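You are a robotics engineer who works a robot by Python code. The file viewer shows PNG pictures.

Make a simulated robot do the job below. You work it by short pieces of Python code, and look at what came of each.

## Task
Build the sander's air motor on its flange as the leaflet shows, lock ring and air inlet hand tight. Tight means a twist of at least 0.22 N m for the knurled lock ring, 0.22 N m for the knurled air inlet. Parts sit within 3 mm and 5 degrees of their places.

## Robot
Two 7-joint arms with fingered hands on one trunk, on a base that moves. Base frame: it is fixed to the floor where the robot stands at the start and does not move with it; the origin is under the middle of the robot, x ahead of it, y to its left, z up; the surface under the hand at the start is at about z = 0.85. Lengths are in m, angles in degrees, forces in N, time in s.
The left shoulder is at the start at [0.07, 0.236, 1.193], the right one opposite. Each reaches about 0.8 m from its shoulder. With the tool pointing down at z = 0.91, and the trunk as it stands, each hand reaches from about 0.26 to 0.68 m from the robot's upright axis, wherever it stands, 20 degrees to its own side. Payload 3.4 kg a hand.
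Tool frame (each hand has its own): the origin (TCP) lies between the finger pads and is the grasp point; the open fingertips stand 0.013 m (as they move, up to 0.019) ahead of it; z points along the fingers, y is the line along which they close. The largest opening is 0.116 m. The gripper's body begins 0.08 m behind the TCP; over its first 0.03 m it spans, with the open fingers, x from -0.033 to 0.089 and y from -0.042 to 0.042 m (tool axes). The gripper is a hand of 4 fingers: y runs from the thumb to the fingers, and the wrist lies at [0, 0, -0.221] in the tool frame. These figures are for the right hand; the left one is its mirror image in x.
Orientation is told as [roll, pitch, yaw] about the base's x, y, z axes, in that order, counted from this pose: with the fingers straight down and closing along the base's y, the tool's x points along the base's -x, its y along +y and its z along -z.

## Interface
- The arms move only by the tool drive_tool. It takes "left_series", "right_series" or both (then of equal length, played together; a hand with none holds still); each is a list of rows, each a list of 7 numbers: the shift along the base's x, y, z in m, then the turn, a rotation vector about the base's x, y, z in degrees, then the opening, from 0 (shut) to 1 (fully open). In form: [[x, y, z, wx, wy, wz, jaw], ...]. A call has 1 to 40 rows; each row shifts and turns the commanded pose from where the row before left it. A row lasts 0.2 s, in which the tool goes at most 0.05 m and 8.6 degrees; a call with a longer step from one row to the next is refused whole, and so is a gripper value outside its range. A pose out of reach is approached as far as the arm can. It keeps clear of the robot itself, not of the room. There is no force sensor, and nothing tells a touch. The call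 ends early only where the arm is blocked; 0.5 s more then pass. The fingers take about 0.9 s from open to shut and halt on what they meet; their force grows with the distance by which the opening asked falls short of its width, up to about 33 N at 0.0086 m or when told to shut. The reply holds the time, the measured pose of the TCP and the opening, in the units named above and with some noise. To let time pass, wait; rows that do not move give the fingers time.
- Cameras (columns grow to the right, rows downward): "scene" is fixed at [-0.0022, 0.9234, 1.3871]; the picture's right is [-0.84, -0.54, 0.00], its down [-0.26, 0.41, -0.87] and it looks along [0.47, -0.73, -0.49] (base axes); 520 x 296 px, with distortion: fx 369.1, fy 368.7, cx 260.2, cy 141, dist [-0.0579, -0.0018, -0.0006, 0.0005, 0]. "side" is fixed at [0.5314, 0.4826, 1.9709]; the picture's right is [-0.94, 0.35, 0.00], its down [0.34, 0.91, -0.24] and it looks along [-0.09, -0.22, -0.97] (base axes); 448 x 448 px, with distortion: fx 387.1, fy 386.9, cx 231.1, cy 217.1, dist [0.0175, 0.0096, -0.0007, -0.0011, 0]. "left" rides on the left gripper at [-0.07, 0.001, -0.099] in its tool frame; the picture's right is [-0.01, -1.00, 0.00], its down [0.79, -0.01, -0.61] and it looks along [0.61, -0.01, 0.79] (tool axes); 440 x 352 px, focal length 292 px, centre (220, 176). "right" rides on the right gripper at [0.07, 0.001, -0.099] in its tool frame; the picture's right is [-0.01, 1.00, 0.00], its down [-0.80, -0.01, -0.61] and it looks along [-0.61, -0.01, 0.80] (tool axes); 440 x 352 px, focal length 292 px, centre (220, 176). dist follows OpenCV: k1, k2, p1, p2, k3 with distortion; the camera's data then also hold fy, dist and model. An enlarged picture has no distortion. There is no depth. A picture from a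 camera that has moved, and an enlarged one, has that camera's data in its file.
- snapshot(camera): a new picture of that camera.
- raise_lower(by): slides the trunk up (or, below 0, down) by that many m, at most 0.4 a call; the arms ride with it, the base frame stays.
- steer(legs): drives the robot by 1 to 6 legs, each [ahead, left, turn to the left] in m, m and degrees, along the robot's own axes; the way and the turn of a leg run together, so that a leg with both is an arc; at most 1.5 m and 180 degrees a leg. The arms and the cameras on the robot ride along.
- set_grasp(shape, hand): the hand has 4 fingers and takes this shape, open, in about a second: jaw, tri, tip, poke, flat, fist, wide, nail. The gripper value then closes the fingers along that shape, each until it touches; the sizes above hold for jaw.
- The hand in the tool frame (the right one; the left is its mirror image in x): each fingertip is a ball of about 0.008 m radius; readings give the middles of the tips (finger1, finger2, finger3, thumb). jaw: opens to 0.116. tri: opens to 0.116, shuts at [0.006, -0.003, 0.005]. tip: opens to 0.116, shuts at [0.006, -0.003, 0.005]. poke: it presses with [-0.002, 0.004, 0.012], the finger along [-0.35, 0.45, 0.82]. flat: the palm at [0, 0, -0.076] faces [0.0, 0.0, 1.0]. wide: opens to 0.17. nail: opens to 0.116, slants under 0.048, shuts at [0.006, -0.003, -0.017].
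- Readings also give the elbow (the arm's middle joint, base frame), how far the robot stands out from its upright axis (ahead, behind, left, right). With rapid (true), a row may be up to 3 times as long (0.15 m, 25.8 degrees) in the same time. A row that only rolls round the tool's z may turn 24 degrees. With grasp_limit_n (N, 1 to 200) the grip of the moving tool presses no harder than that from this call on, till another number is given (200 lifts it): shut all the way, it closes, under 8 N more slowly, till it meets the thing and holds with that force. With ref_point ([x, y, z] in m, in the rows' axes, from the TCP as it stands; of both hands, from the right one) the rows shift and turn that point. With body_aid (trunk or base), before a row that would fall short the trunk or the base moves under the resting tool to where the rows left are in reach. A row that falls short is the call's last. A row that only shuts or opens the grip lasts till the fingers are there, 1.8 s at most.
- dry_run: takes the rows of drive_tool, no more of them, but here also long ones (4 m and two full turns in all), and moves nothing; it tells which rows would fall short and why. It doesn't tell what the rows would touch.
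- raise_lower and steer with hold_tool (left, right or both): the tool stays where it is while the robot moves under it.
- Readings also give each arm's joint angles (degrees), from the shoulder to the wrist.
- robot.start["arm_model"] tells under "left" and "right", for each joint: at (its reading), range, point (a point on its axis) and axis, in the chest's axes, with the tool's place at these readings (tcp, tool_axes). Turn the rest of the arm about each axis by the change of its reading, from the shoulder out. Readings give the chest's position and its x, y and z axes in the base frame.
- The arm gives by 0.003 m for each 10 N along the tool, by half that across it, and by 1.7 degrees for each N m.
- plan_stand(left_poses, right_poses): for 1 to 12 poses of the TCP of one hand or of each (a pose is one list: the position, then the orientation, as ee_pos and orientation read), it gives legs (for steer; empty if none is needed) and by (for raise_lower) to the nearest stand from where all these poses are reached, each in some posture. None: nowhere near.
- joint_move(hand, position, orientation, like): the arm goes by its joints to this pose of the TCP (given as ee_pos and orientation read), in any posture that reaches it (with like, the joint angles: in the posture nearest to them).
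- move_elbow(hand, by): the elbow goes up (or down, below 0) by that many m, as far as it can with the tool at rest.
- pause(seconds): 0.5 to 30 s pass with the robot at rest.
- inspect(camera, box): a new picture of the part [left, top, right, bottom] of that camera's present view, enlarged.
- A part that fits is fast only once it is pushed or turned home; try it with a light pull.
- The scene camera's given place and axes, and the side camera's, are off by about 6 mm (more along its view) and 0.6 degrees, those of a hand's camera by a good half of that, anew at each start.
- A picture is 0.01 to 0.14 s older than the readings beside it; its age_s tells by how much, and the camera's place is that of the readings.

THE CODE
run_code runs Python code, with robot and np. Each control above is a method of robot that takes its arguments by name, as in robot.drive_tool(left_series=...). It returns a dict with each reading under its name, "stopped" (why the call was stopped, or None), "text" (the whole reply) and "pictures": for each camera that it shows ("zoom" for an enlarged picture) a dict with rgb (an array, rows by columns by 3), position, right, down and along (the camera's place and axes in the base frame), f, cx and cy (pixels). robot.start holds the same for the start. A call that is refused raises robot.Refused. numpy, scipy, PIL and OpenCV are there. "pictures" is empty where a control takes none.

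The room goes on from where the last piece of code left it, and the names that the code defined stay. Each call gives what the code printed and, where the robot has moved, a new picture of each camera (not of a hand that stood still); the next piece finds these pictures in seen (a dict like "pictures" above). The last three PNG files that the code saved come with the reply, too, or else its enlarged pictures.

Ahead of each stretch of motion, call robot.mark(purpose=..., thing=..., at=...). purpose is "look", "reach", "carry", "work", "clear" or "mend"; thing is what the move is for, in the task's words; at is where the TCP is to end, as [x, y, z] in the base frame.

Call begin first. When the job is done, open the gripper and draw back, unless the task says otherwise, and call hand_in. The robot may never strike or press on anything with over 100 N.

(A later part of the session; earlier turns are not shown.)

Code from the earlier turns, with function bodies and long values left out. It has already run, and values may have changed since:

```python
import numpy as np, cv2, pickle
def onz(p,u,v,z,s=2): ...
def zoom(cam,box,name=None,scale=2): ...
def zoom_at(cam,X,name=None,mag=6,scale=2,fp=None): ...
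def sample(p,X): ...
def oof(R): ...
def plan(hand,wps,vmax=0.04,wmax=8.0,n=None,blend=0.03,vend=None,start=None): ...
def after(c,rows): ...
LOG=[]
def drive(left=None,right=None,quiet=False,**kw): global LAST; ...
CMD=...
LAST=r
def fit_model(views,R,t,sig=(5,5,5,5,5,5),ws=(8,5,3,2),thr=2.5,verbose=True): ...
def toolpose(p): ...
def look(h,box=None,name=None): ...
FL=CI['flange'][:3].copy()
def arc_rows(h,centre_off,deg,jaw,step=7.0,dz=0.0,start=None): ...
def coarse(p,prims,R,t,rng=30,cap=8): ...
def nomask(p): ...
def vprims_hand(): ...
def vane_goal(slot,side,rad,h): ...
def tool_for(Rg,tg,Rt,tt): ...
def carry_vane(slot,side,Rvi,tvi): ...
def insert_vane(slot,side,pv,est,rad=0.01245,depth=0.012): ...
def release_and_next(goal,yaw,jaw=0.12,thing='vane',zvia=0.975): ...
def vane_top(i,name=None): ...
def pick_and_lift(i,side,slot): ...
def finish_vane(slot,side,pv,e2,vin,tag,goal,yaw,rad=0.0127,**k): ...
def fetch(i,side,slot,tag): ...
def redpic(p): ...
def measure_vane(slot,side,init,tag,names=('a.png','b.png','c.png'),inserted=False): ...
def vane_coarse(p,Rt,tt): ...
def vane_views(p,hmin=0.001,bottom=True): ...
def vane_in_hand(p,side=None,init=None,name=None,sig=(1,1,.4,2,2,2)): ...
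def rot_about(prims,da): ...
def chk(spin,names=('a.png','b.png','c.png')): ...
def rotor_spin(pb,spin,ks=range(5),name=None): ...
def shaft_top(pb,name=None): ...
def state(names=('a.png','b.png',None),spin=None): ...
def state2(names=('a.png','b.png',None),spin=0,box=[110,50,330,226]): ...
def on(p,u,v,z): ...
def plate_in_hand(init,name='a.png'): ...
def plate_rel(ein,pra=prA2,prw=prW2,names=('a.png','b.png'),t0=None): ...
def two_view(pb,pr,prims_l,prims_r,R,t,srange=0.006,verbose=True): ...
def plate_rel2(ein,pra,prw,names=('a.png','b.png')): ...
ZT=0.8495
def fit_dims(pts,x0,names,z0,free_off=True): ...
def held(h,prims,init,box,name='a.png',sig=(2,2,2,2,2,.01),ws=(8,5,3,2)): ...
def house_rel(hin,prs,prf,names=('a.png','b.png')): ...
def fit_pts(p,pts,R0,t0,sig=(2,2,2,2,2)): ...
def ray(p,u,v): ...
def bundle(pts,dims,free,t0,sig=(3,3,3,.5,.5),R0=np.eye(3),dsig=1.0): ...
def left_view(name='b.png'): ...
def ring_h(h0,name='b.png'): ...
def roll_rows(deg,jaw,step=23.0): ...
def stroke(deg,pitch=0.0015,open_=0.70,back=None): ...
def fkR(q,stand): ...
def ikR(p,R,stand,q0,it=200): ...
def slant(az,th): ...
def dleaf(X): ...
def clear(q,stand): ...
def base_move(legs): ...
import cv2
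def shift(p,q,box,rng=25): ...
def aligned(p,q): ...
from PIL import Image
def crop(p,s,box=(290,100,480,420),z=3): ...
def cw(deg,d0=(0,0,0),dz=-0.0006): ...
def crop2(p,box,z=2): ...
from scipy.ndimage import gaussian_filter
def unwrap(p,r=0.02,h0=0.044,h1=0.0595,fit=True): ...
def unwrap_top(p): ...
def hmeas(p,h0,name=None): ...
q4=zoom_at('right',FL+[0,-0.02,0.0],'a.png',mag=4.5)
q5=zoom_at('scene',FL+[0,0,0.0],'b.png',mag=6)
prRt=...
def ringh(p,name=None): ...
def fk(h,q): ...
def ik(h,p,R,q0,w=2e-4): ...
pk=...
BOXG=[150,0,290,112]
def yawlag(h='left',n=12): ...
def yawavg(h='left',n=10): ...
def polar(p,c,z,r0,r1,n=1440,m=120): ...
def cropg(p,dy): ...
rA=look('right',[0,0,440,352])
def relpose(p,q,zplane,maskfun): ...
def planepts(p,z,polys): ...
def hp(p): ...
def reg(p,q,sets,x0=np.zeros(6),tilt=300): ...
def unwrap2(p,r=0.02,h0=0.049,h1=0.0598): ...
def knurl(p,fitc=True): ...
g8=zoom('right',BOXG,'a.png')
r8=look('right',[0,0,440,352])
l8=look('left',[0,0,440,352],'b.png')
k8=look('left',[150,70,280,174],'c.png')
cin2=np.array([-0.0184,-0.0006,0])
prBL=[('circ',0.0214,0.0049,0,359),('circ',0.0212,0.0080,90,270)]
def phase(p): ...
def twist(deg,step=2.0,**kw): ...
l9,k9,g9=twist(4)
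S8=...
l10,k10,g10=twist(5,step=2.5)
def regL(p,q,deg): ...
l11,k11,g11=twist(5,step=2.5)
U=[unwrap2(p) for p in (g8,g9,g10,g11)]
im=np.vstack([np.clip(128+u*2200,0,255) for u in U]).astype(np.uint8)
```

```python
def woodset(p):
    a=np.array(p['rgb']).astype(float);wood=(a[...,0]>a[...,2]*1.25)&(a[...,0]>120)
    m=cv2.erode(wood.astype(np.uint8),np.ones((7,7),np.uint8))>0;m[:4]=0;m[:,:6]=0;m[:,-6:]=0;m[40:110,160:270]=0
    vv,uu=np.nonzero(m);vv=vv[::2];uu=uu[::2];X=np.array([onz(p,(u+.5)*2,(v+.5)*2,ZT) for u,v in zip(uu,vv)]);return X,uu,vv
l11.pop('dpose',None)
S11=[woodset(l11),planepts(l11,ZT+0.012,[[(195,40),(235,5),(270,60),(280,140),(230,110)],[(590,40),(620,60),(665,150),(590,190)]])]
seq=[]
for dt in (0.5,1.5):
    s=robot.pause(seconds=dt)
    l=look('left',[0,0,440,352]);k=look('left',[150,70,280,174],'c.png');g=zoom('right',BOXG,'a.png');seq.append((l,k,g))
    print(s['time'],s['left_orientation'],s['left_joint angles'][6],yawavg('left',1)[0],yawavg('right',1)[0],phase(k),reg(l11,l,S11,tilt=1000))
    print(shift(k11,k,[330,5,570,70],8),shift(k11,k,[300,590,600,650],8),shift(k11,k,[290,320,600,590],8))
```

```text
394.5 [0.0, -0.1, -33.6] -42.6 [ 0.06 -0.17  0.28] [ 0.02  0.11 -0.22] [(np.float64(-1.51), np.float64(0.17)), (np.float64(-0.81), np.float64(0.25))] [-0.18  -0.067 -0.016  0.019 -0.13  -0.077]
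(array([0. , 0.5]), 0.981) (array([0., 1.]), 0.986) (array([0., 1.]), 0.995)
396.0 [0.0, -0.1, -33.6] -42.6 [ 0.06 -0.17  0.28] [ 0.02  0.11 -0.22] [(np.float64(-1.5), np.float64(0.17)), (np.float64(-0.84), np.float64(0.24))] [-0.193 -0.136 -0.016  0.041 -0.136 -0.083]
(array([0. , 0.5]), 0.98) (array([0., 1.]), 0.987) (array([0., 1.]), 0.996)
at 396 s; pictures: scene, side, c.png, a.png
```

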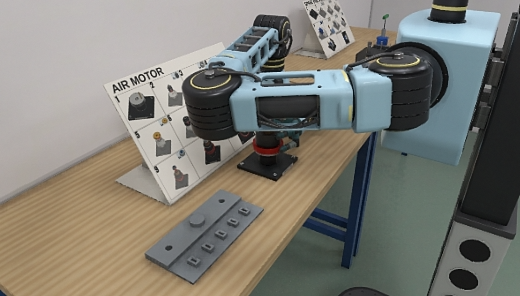

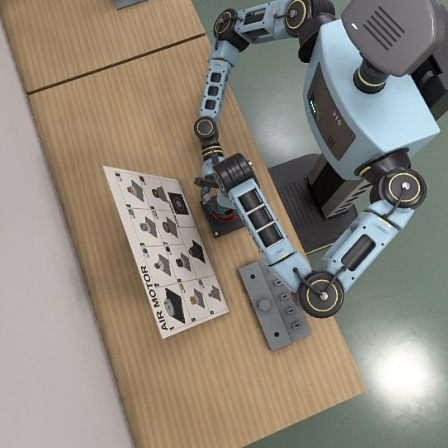

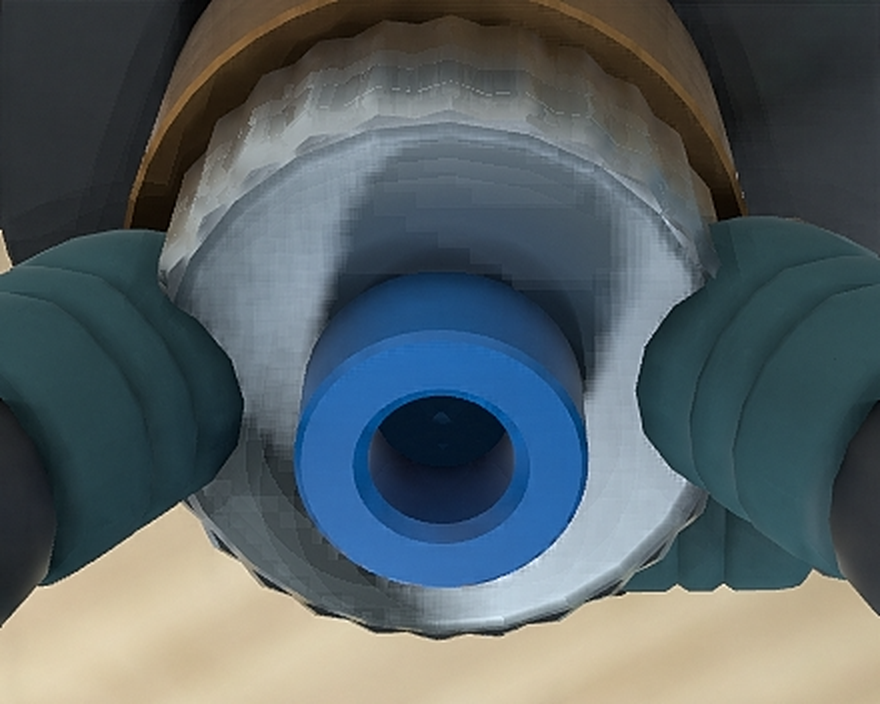

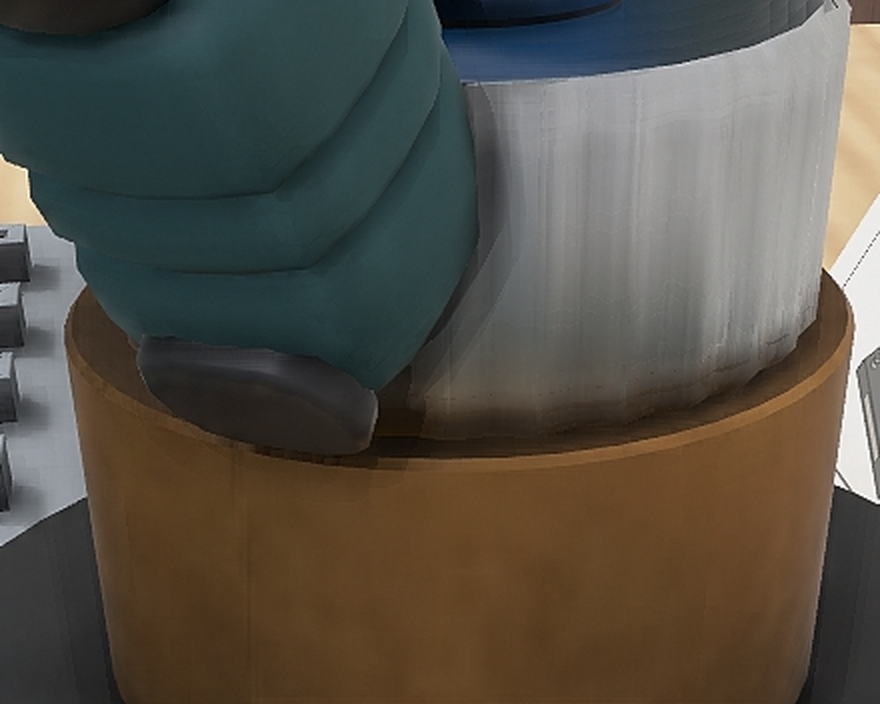

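```python
l12,k12,g12=twist(9,step=3)
U=[unwrap2(p) for p in (g11,g12)]
im=np.vstack([np.clip(128+u*2200,0,255) for u in U]).astype(np.uint8);Image.fromarray(im).resize((1042,440)).save('b.png')
for e in LOG:
    d=e[2]
    if e[0]=='right' and 244<d['time']<273: print(d['time'],oof(e[1]['R']).round(1),d['right_orientation'],d['right_joint angles'])
```

```text
left t 397.4 cmd [0.4294 0.2181 0.9833] [  0.   0. -43.] 0 | read [0.4293, 0.218, 0.984] [-0.1, -0.1, -42.8] gap 0.0193 q [83.2, 35.0, -78.1, 115.9, -91.7, 99.4, -52.4]
[[-19.2, 17.2, 3.1], [18.5, -5.2, -2.0], [19.4, -7.2, 3.7], [-19.5, -18.3, 2.1]] [[18.7, 36.0, 4.4], [-19.2, 40.3, 5.2], [-19.0, -39.4, 5.3], [18.4, -31.8, 4.1]] [-0.5, 85.1, -96.7]
yaw err [-0.08  0.1   0.25] [ 0.05  0.   -0.2 ] phase [(np.float64(5.49), np.float64(0.18)), (np.float64(2.54), np.float64(0.1))]
[2.62 1.47 1.81]
[1.72 0.75 2.32]
245.9 [   0.     0.  -161.8] [-0.1, -0.1, -161.8] [80.4, 5.4, -89.5, 89.1, 80.5, -89.3, 155.4]
254.3 [   0.     0.  -161.8] [0.1, -0.2, -162.0] [80.1, 5.3, -89.4, 89.0, 80.1, -89.6, 155.6]
262.6 [   0.     0.  -161.8] [-0.2, 0.1, -161.8] [80.5, 5.6, -90.2, 89.3, 80.4, -88.4, 155.8]
271.0 [   0.     0.  -161.8] [-0.1, -0.1, -160.1] [80.6, 5.4, -90.1, 89.1, 80.8, -88.7, 153.8]
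272.1 [   0.     0.  -161.8] [0.0, -0.2, -161.7] [80.5, 5.4, -90.0, 88.9, 80.7, -88.8, 155.4]
at 397 s; pictures: scene, left, side, c.png, a.png, b.png
```

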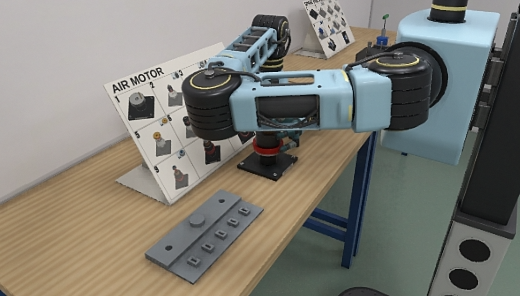

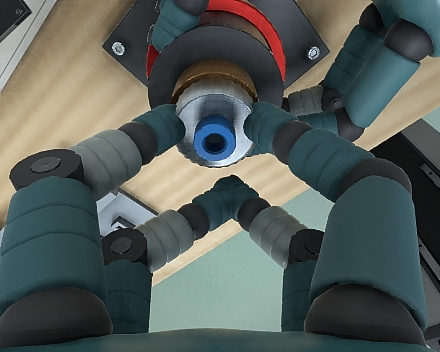

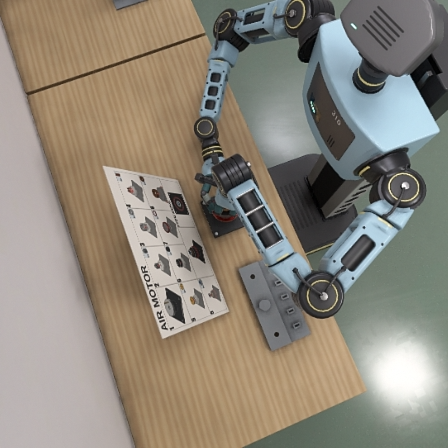

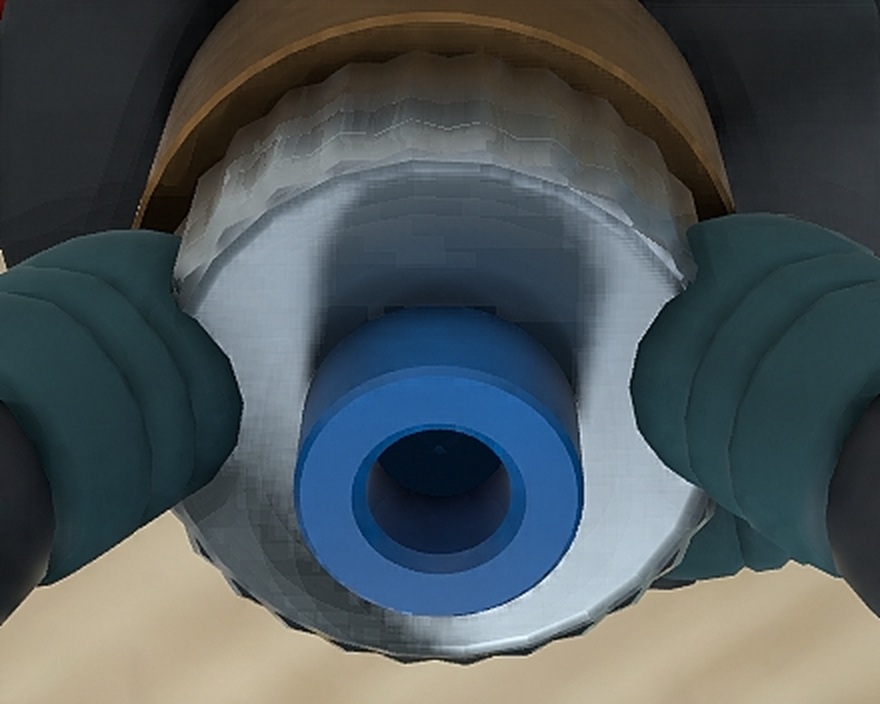

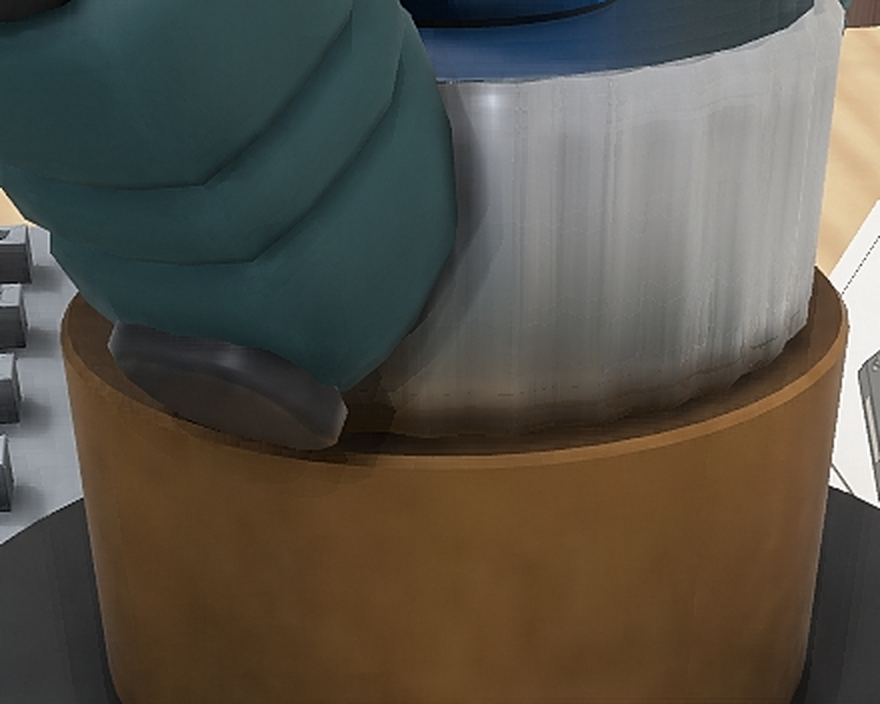

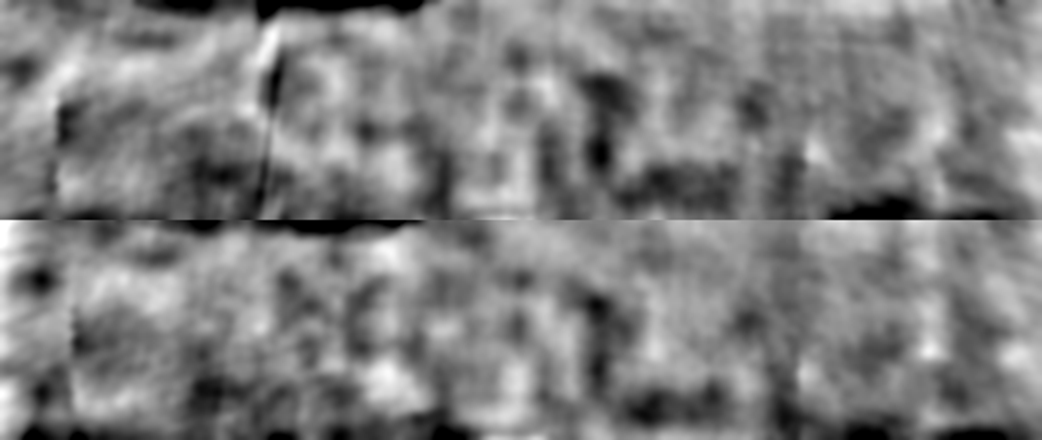

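```python
l13,k13,g13=twist(12,step=6)
U=[unwrap2(p) for p in (g12,g13)]
im=np.vstack([np.clip(128+u*2200,0,255) for u in U]).astype(np.uint8);Image.fromarray(im).resize((1042,440)).save('b.png')
```

```text
left t 398.4 cmd [0.4324 0.2206 0.9833] [  0.   0. -55.] 0 | read [0.4313, 0.2186, 0.9849] [0.1, -0.3, -54.4] gap 0.0188 q [83.3, 35.3, -78.1, 115.7, -91.9, 99.3, -64.6]
[[-19.2, 17.2, 3.1], [18.5, -5.2, -2.0], [19.4, -7.2, 3.7], [-19.5, -18.3, 2.1]] [[18.7, 36.0, 4.4], [-19.2, 40.3, 5.2], [-19.0, -39.4, 5.3], [18.4, -31.8, 4.1]] [0.0, 85.0, -96.4]
yaw err [ 0.   -0.21  0.54] [-0.03 -0.03 -0.42] phase [(np.float64(-2.26), np.float64(0.17)), (np.float64(-3.72), np.float64(0.08))]
[1.72 0.75 2.32]
[1.26 0.94 1.94]
at 398 s; pictures: scene, left, side, c.png, a.png, b.png
```

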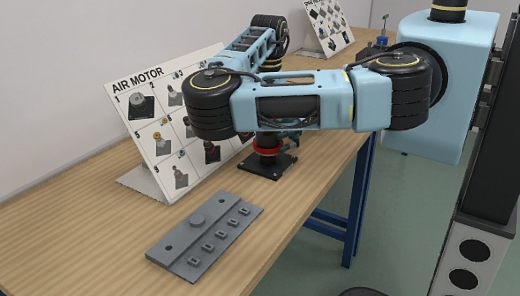

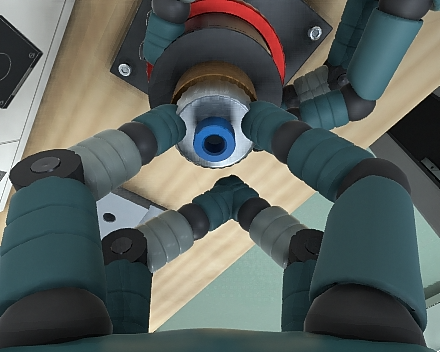

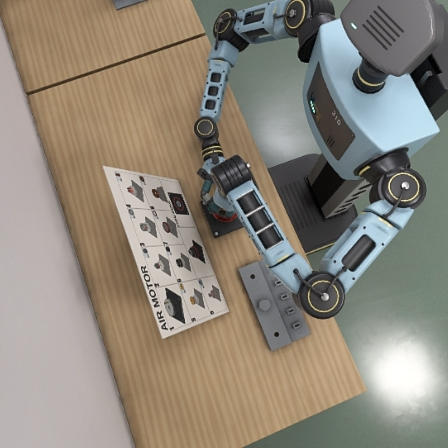

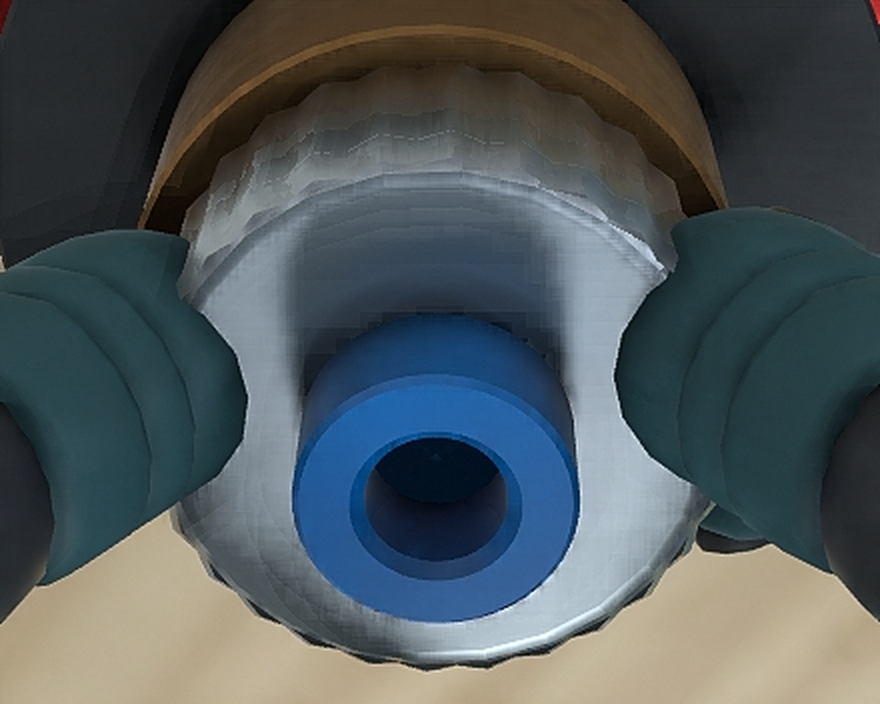

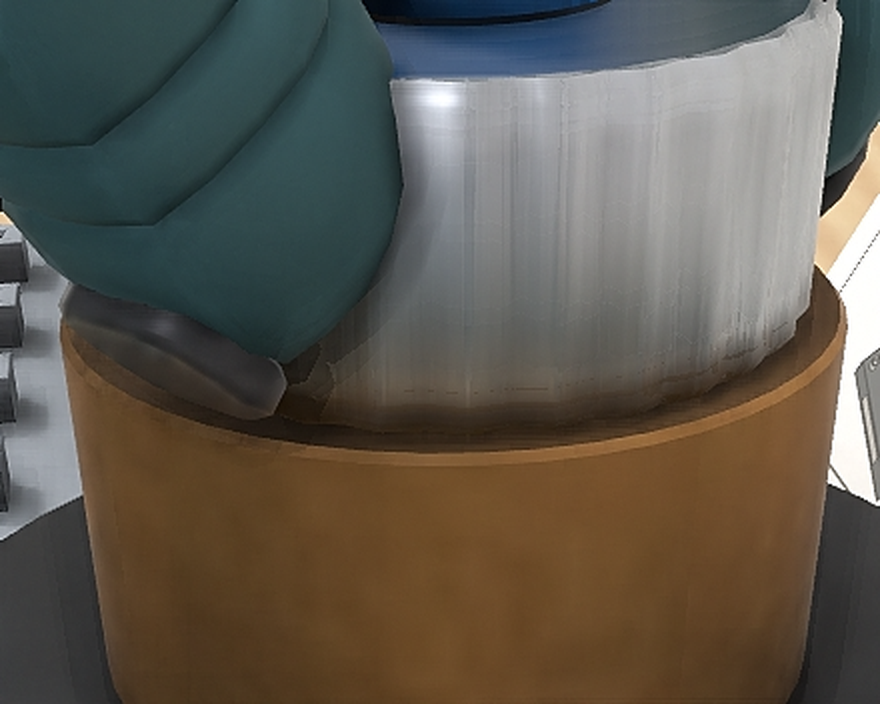

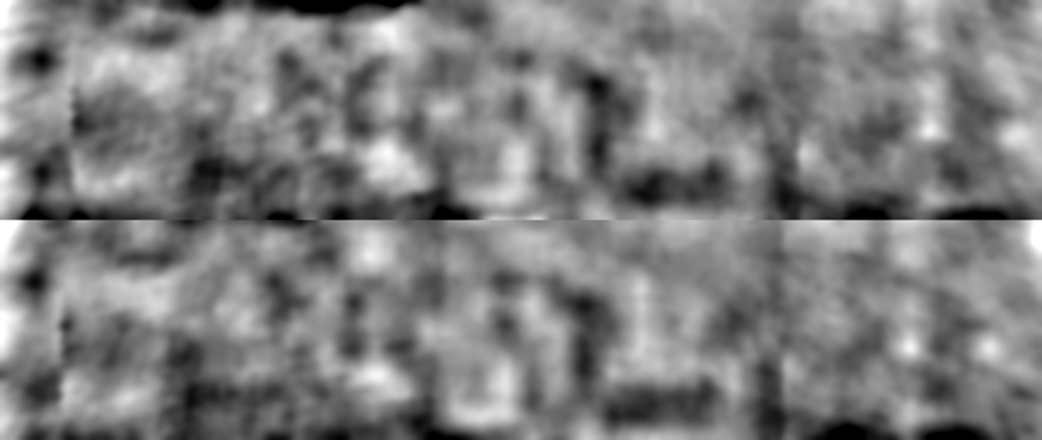

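```python
l14,k14,g14=twist(12,step=6)
U=[unwrap2(p) for p in (g13,g14)]
im=np.vstack([np.clip(128+u*2200,0,255) for u in U]).astype(np.uint8);Image.fromarray(im).resize((1042,440)).save('b.png')
```

```text
left t 399.4 cmd [0.4358 0.2223 0.9833] [  0.   0. -67.] 0 | read [0.4337, 0.2204, 0.9851] [0.1, -0.1, -66.2] gap 0.0188 q [83.4, 35.4, -78.1, 115.0, -91.9, 99.4, -77.1]
[[-19.2, 17.2, 3.1], [18.5, -5.2, -2.0], [19.4, -7.2, 3.7], [-21.5, -17.4, 1.8]] [[18.7, 36.0, 4.4], [-19.2, 40.3, 5.2], [-19.0, -39.4, 5.3], [18.4, -31.8, 4.1]] [-0.3, 85.1, -96.9]
yaw err [-0.   -0.12  0.71] [-0.04 -0.01 -0.54] phase [(np.float64(-1.08), np.float64(0.17)), (np.float64(-3.22), np.float64(0.09))]
[1.26 0.94 1.94]
[1.39 0.9  1.9 ]
at 399 s; pictures: scene, left, side, c.png, a.png, b.png
```

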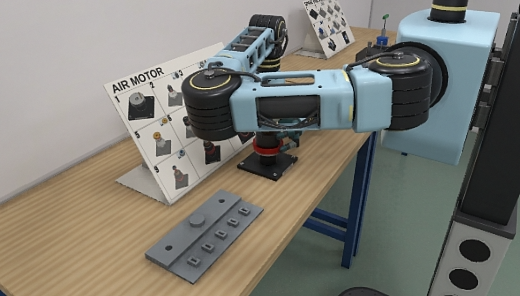

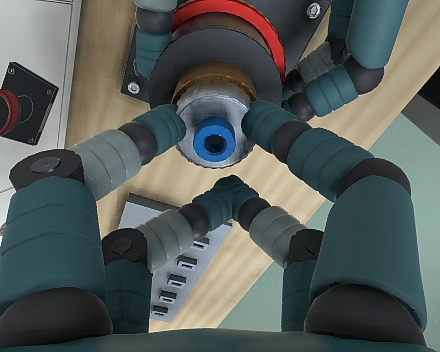

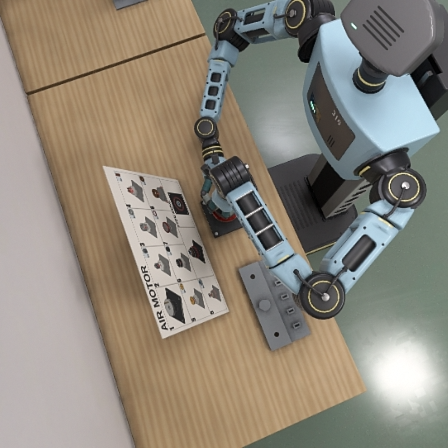

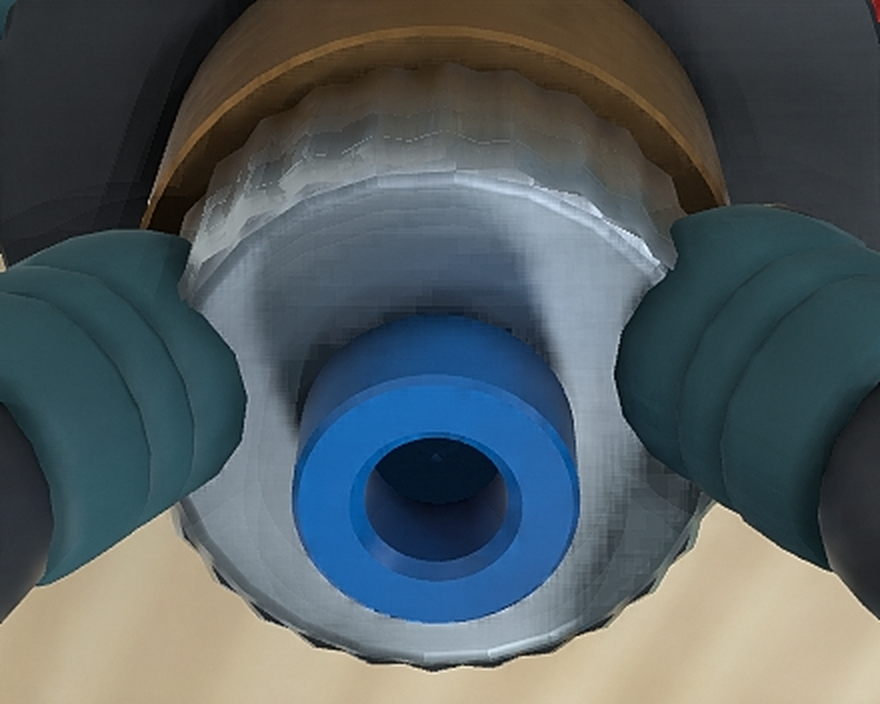

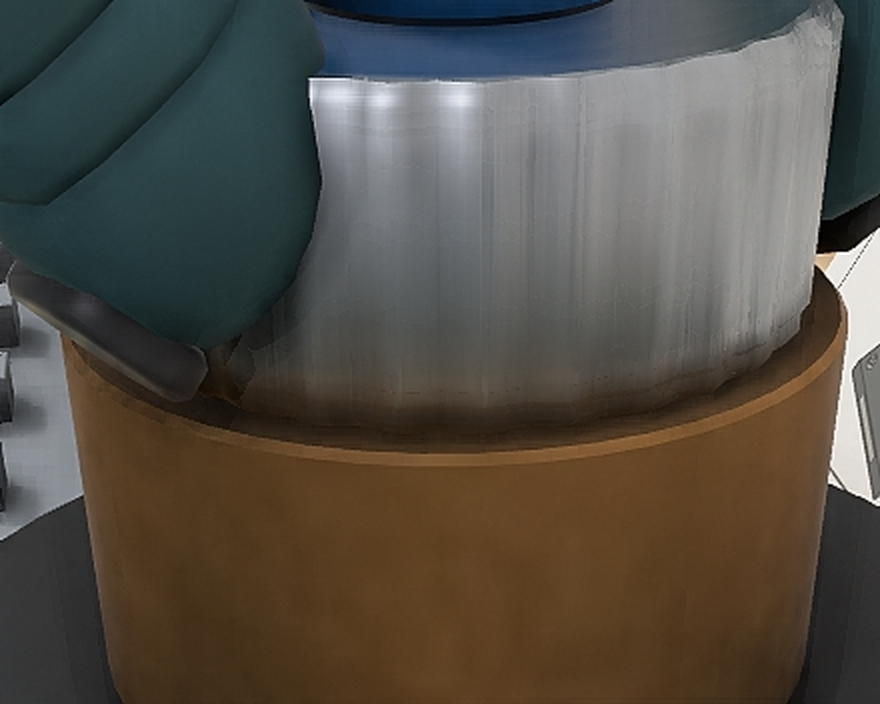

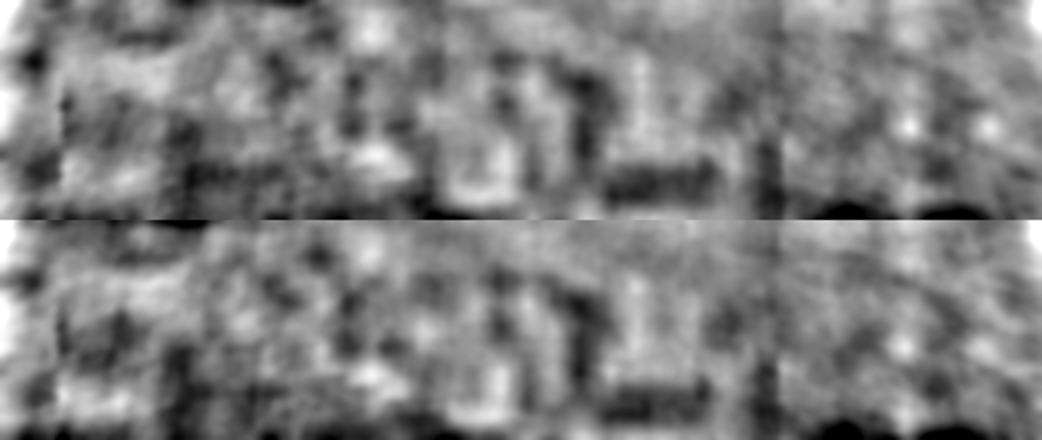

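```python
robot.mark(purpose='clear',thing='air inlet',at=[0.43,0.30,1.10])
r=drive(left=[[0,0,0,0,0,0,0.45]])
l15=look('left',[0,0,440,352],'b.png');g15=zoom('right',BOXG,'a.png')
print(yawavg('left',1)[0],yawavg('right',1)[0],(np.array(LAST['right_fingertips'])*1000).round(1).tolist())
l14.pop('dpose',None)
S14=[woodset(l14),planepts(l14,ZT+0.012,[[(235,190),(255,60),(275,60),(285,200)],[(590,5),(660,5),(590,90)]])]
x=reg(l14,l15,S14,x0=[0.3,0.8,-0.5,0,0,-0.6],tilt=1000);print(x)
Rl=CMD['left']['R'];dt=Rl.T@x[:3];print('spring-back in tool',dt.round(2))
print('flutes',shift(g14,g15,[360,60,800,125],10),'sleeve edge',shift(g14,g15,[780,250,879,420],10))
```

```text
left t 400.7 cmd [0.4358 0.2223 0.9833] [  0.   0. -67.] 0.45 | read [0.4345, 0.2224, 0.982] [0.0, 0.2, -66.9] gap 0.0526 q [83.3, 35.5, -78.3, 115.1, -91.8, 99.5, -78.0]
[ 0.33 -0.06 -0.1 ] [ 0.08  0.24 -0.04] [[18.7, 36.0, 4.4], [-19.2, 40.3, 5.2], [-19.0, -39.4, 5.3], [18.4, -31.8, 4.1]]
[-1.635  0.915 -1.675  1.157  0.323 -1.256]
spring-back in tool [ 1.48 -1.15  1.67]
flutes (array([20.,  1.]), 0.968) sleeve edge (array([ 2., -2.]), 0.819)
at 401 s; pictures: scene, left, side, b.png, a.png
```

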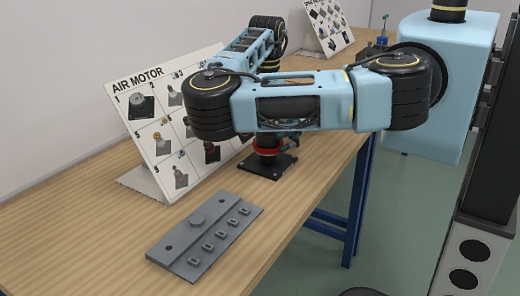

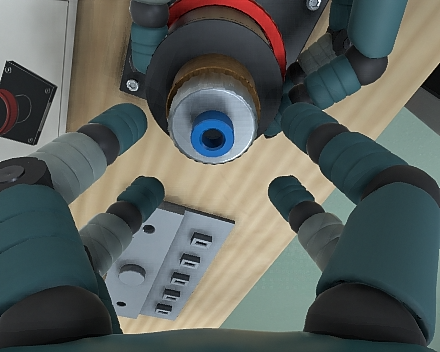

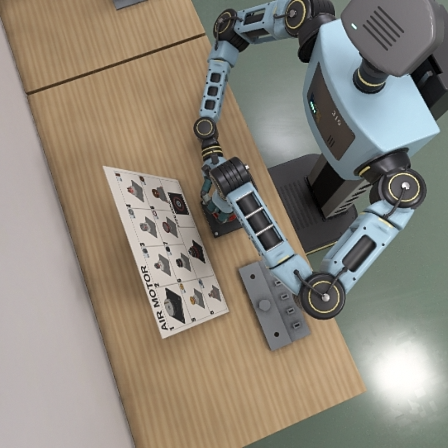

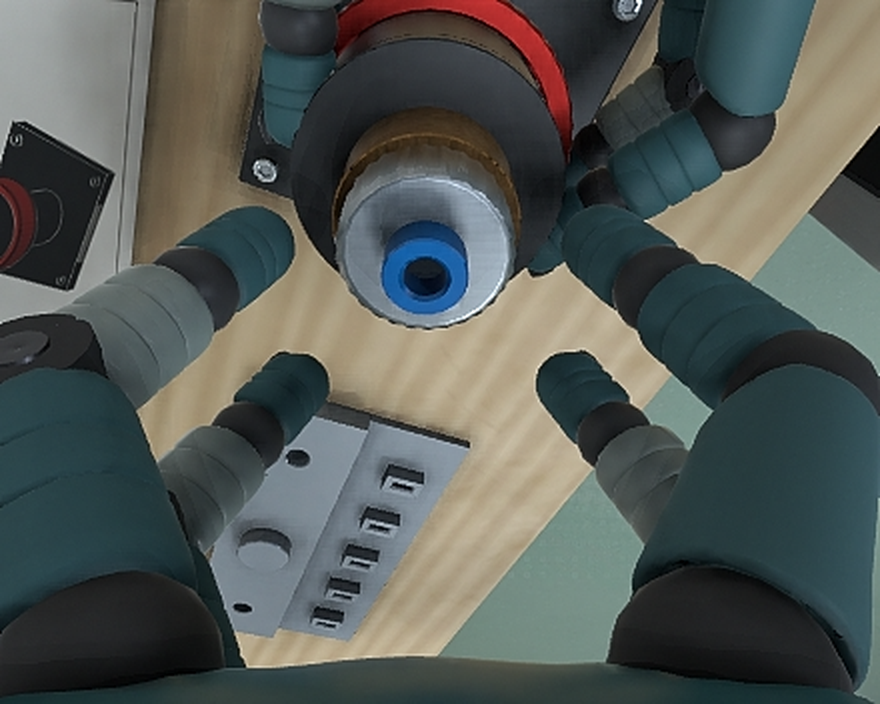

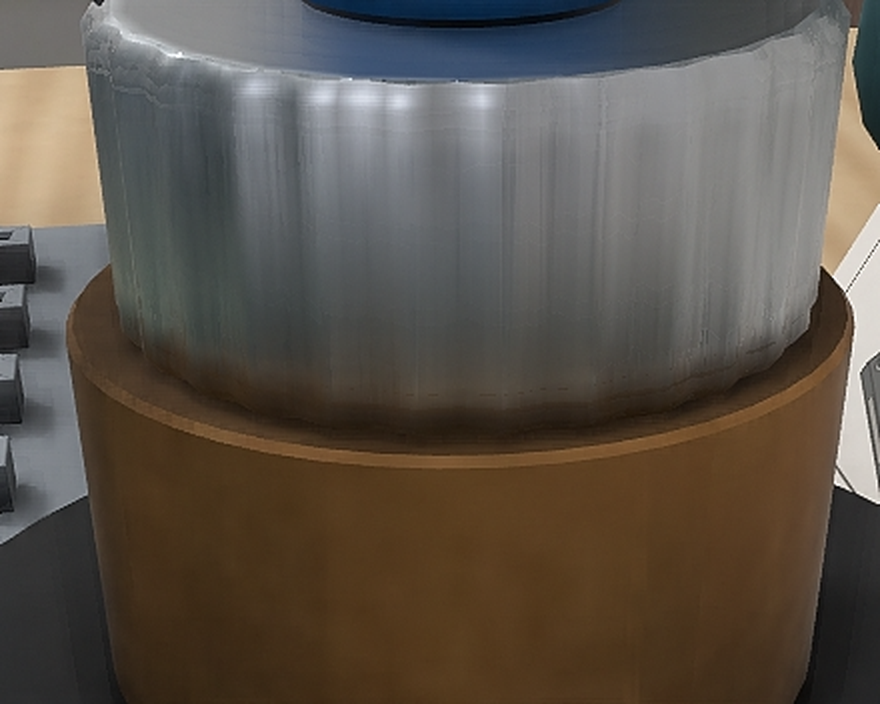

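```python
U=[unwrap2(p) for p in (g14,g15)]
cc=[(np.corrcoef(U[0][10:90,250:450].ravel(),U[1][10:90,250+s:450+s].ravel())[0,1],s/4) for s in range(-20,21)];print('sleeve back by',max(cc))
Rh=CMD['right']['R'];p0=CMD['right']['p'].copy();pl0=CMD['left']['p'].copy()
pre=[[0,0,0,0,0,0,0.9]]
st=after(CMD['right'],pre)
wr=[(p0-0.06*Rh[:,2],Rh,0.9),(np.array([0.42,0.05,0.995]),slant(84,66),0.9)]
wl=[(pl0+[0,0,0.05],-67,0.55),(np.array([0.425,0.32,1.10]),-67,0.8)]
n=10
rr=pre+plan('right',wr,n=n,start=st);rl=[[0,0,0,0,0,0,0.45]]+plan('left',wl,n=n)
print(np.array(rr).round(4));print(np.array(rl).round(4))
d=robot.dry_run(left_series=rl,right_series=rr);print(d['text'])
```

```text
[1.39 0.9  1.9 ]
[0.65 0.88 2.06]
sleeve back by (np.float64(0.702516831756321), 1.75)
[[ 0.      0.      0.      0.      0.      0.      0.9   ]
 [-0.0005 -0.0052  0.0005 -0.     -0.      0.      0.9   ]
 [-0.0016 -0.0155  0.0014 -0.     -0.      0.      0.9   ]
 [-0.0022 -0.0206  0.0024 -0.2121  0.0223  0.      0.9   ]
 [-0.0024 -0.0199  0.0058 -1.4216  0.1494  0.      0.9   ]
 [-0.0026 -0.0184  0.0095 -2.7499  0.289   0.      0.9   ]
 [-0.0027 -0.0171  0.0118 -3.6016  0.3785  0.      0.9   ]
 [-0.0027 -0.017   0.0119 -3.6369  0.3823  0.      0.9   ]
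 [-0.0027 -0.017   0.0119 -3.6369  0.3823  0.      0.9   ]
 [-0.002  -0.0127  0.0089 -2.7277  0.2867  0.      0.9   ]
 [-0.0007 -0.0042  0.003  -0.9092  0.0956  0.      0.9   ]]
[[ 0.      0.      0.      0.      0.      0.      0.45  ]
 [ 0.      0.      0.0051 -0.      0.      0.      0.4603]
 [ 0.      0.      0.0154 -0.      0.      0.      0.4911]
 [-0.0003  0.0028  0.0202 -0.      0.      0.      0.535 ]
 [-0.0012  0.0111  0.0171 -0.      0.      0.      0.5824]
 [-0.0018  0.0161  0.0126 -0.      0.      0.      0.6268]
 [-0.0019  0.0169  0.0116  0.      0.      0.      0.6701]
 [-0.0019  0.0169  0.0116  0.      0.      0.      0.7134]
 [-0.0019  0.0169  0.0116  0.      0.      0.      0.7567]
 [-0.0014  0.0127  0.0087  0.      0.      0.      0.7892]
 [-0.0005  0.0042  0.0029  0.      0.      0.      0.8   ]]
every row is in reach
left fingertips at the last pose, as now bent (base frame): [[0.463, 0.315, 1.097], [0.447, 0.35, 1.097], [0.385, 0.324, 1.096], [0.399, 0.288, 1.096]]
right fingertips at the last pose, as now bent (base frame): [[0.456, 0.059, 1.01], [0.46, 0.044, 0.975], [0.381, 0.052, 0.975], [0.389, 0.066, 1.011]]
at 401 s; pictures: scene, side
```

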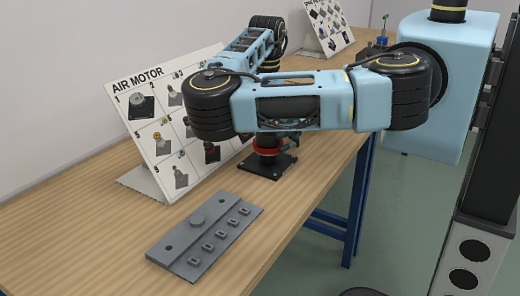

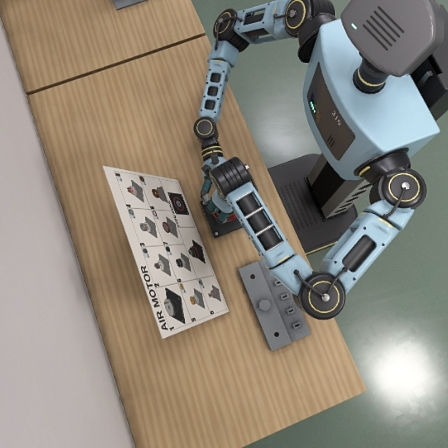

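```python
robot.mark(purpose='clear',thing='housing',at=[0.42,0.05,0.995])
r=drive(left=rl,right=rr)
print((np.array(LAST['right_fingertips'])*1000).round(1).tolist())
f1=zoom_at('right',FL+[0,0,0.035],'a.png',mag=1.8)
f2=zoom_at('scene',FL+[0,0,0.03],'b.png',mag=5)
f3=zoom_at('side',FL+[0,0,0.05],'c.png',mag=6)
```

```text
left t 404.2 cmd [0.425 0.32  1.1  ] [  0.   0. -67.] 0.8 | read [0.4241, 0.318, 1.101] [0.0, 0.2, -66.9] gap 0.0919 q [103.0, 53.1, -76.8, 117.6, -71.7, 106.9, -88.7]
right t 404.2 cmd [0.42  0.05  0.995] [  0.  66. -96.] 0.9 | read [0.4185, 0.0515, 0.9939] [-0.4, 66.0, -96.7] gap 0.1044 q [44.9, 76.9, -61.2, 127.7, 131.4, -37.6, 22.3]
[[19.1, 60.3, 5.2], [-18.9, 60.8, 5.2], [-18.6, -59.7, 3.9], [18.0, -60.1, 5.0]]
at 404 s; pictures: scene, right, left, side, a.png, b.png, c.png
```

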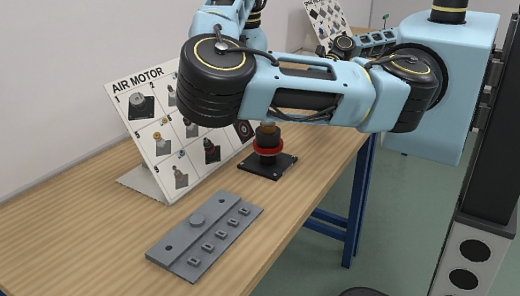

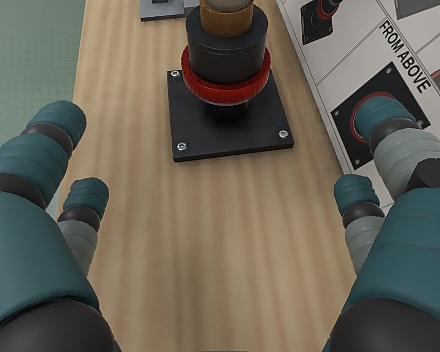

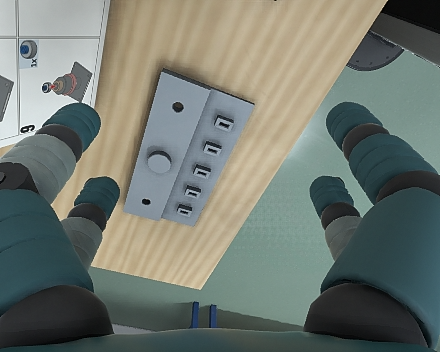

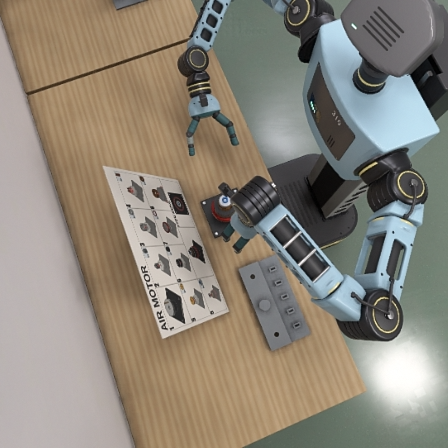

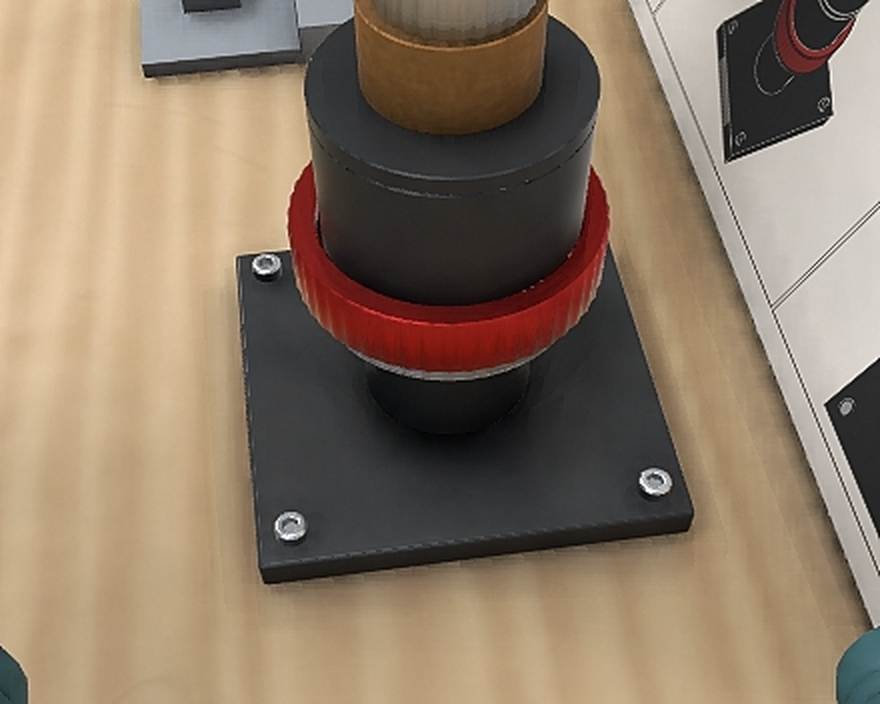

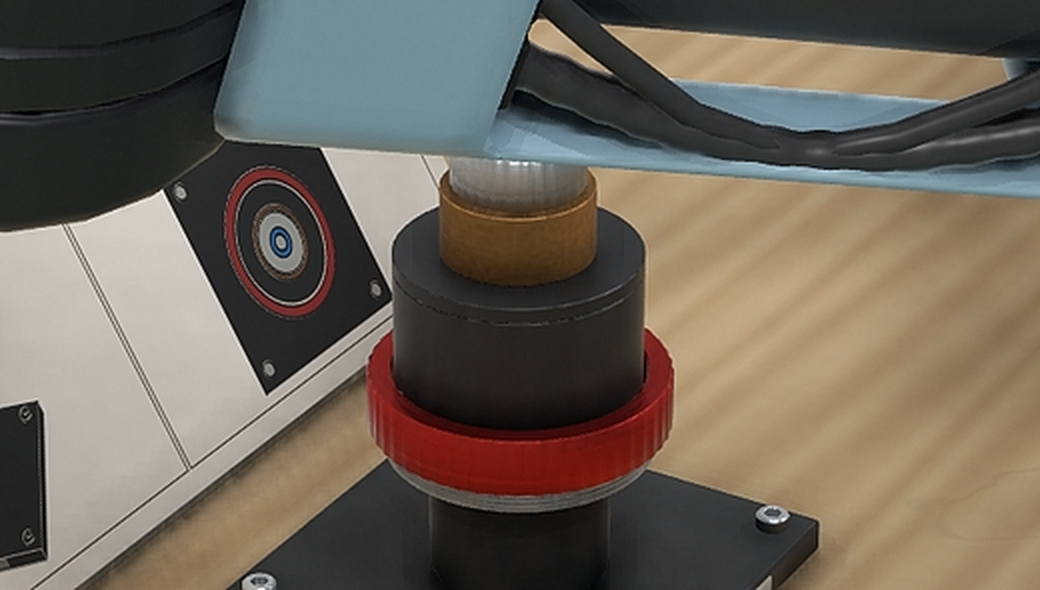

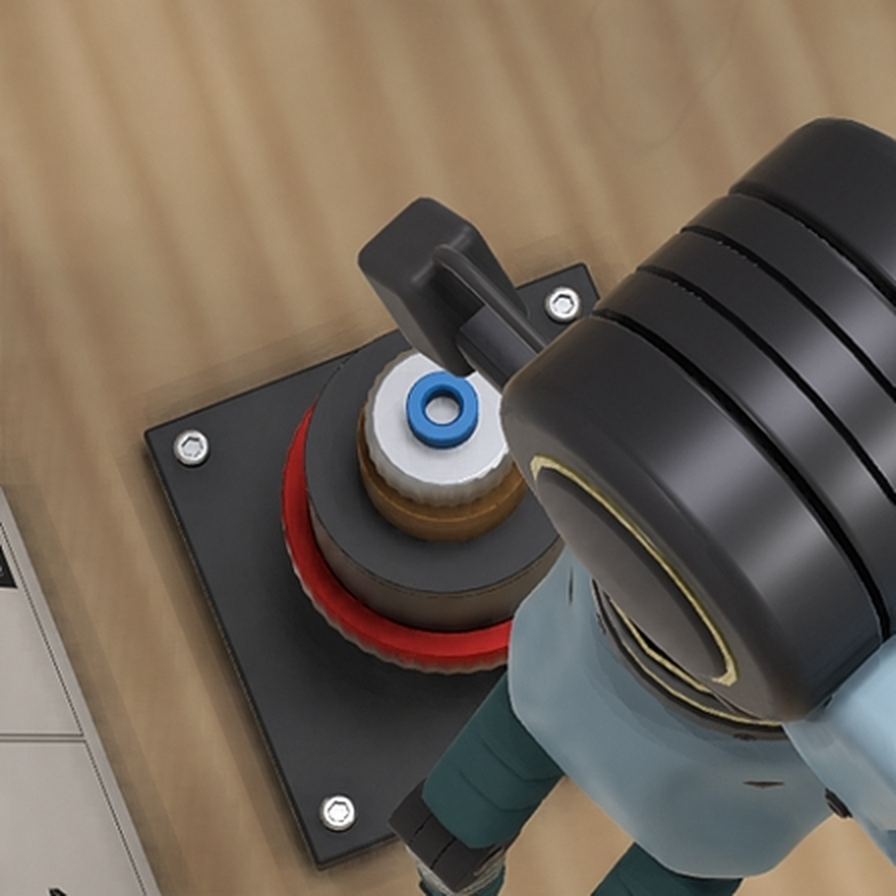

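```python
f5=zoom_at('scene',FL+[0,0,0.0],None,mag=6)
ringh(q5);ringh(f5)
f6=zoom_at('right',FL+[0,0,0.02],None,mag=3);ringh(f6)
def cr(p): return np.array(Image.fromarray(p['rgb']).resize((2080,1180),Image.BICUBIC))[520:900,650:1440]
im=np.vstack([cr(q5),cr(f5)]);im=np.clip(im*1.5,0,255).astype(np.uint8);im[:,::60,1]=160
Image.fromarray(im).save('a.png')
print('ring left',shift(q5,f5,[338,300,440,400],6),'ring right',shift(q5,f5,[600,290,708,400],6))
# the ring's flutes in the right camera, just after the right hand closed and just before it let go
def ringflutes(p,name):
    p.pop('dpose',None);t0=FL+[0,0,-0.0061]
    t1=coarse(p,prRt[:3],np.eye(3),t0,rng=20);R,t=fit_model([(p,prRt[:3])],np.eye(3),t1,sig=(2,2,2,.05,.05,.01),ws=(4,2,1.5),verbose=False)
    a=np.radians(264+np.linspace(-60,60,721));hh=np.linspace(0.008,-0.003,70);A,H=np.meshgrid(a,hh)
    return sample(p,np.stack([t[0]+0.0398*np.cos(A),t[1]+0.0398*np.sin(A),t[2]+H],-1))
im=np.vstack([ringflutes(p,'') for p in (q4,pk,rA,r8,f6)]);im=np.array(Image.fromarray(np.clip(im*1.3,0,255).astype(np.uint8)).resize((1442,700),Image.BICUBIC));im[:,::120,1]=200
Image.fromarray(im).save('b.png')
```

```text
ring bottom -6.08 housing [0.15 0.   0.52]
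ring bottom -6.08 housing [0.32 0.   0.19]
ring bottom -5.88 housing [ 0.55 -0.    0.26]
ring left (array([0., 0.]), 0.986) ring right (array([0., 0.]), 0.998)
at 404 s; pictures: a.png, b.png
```

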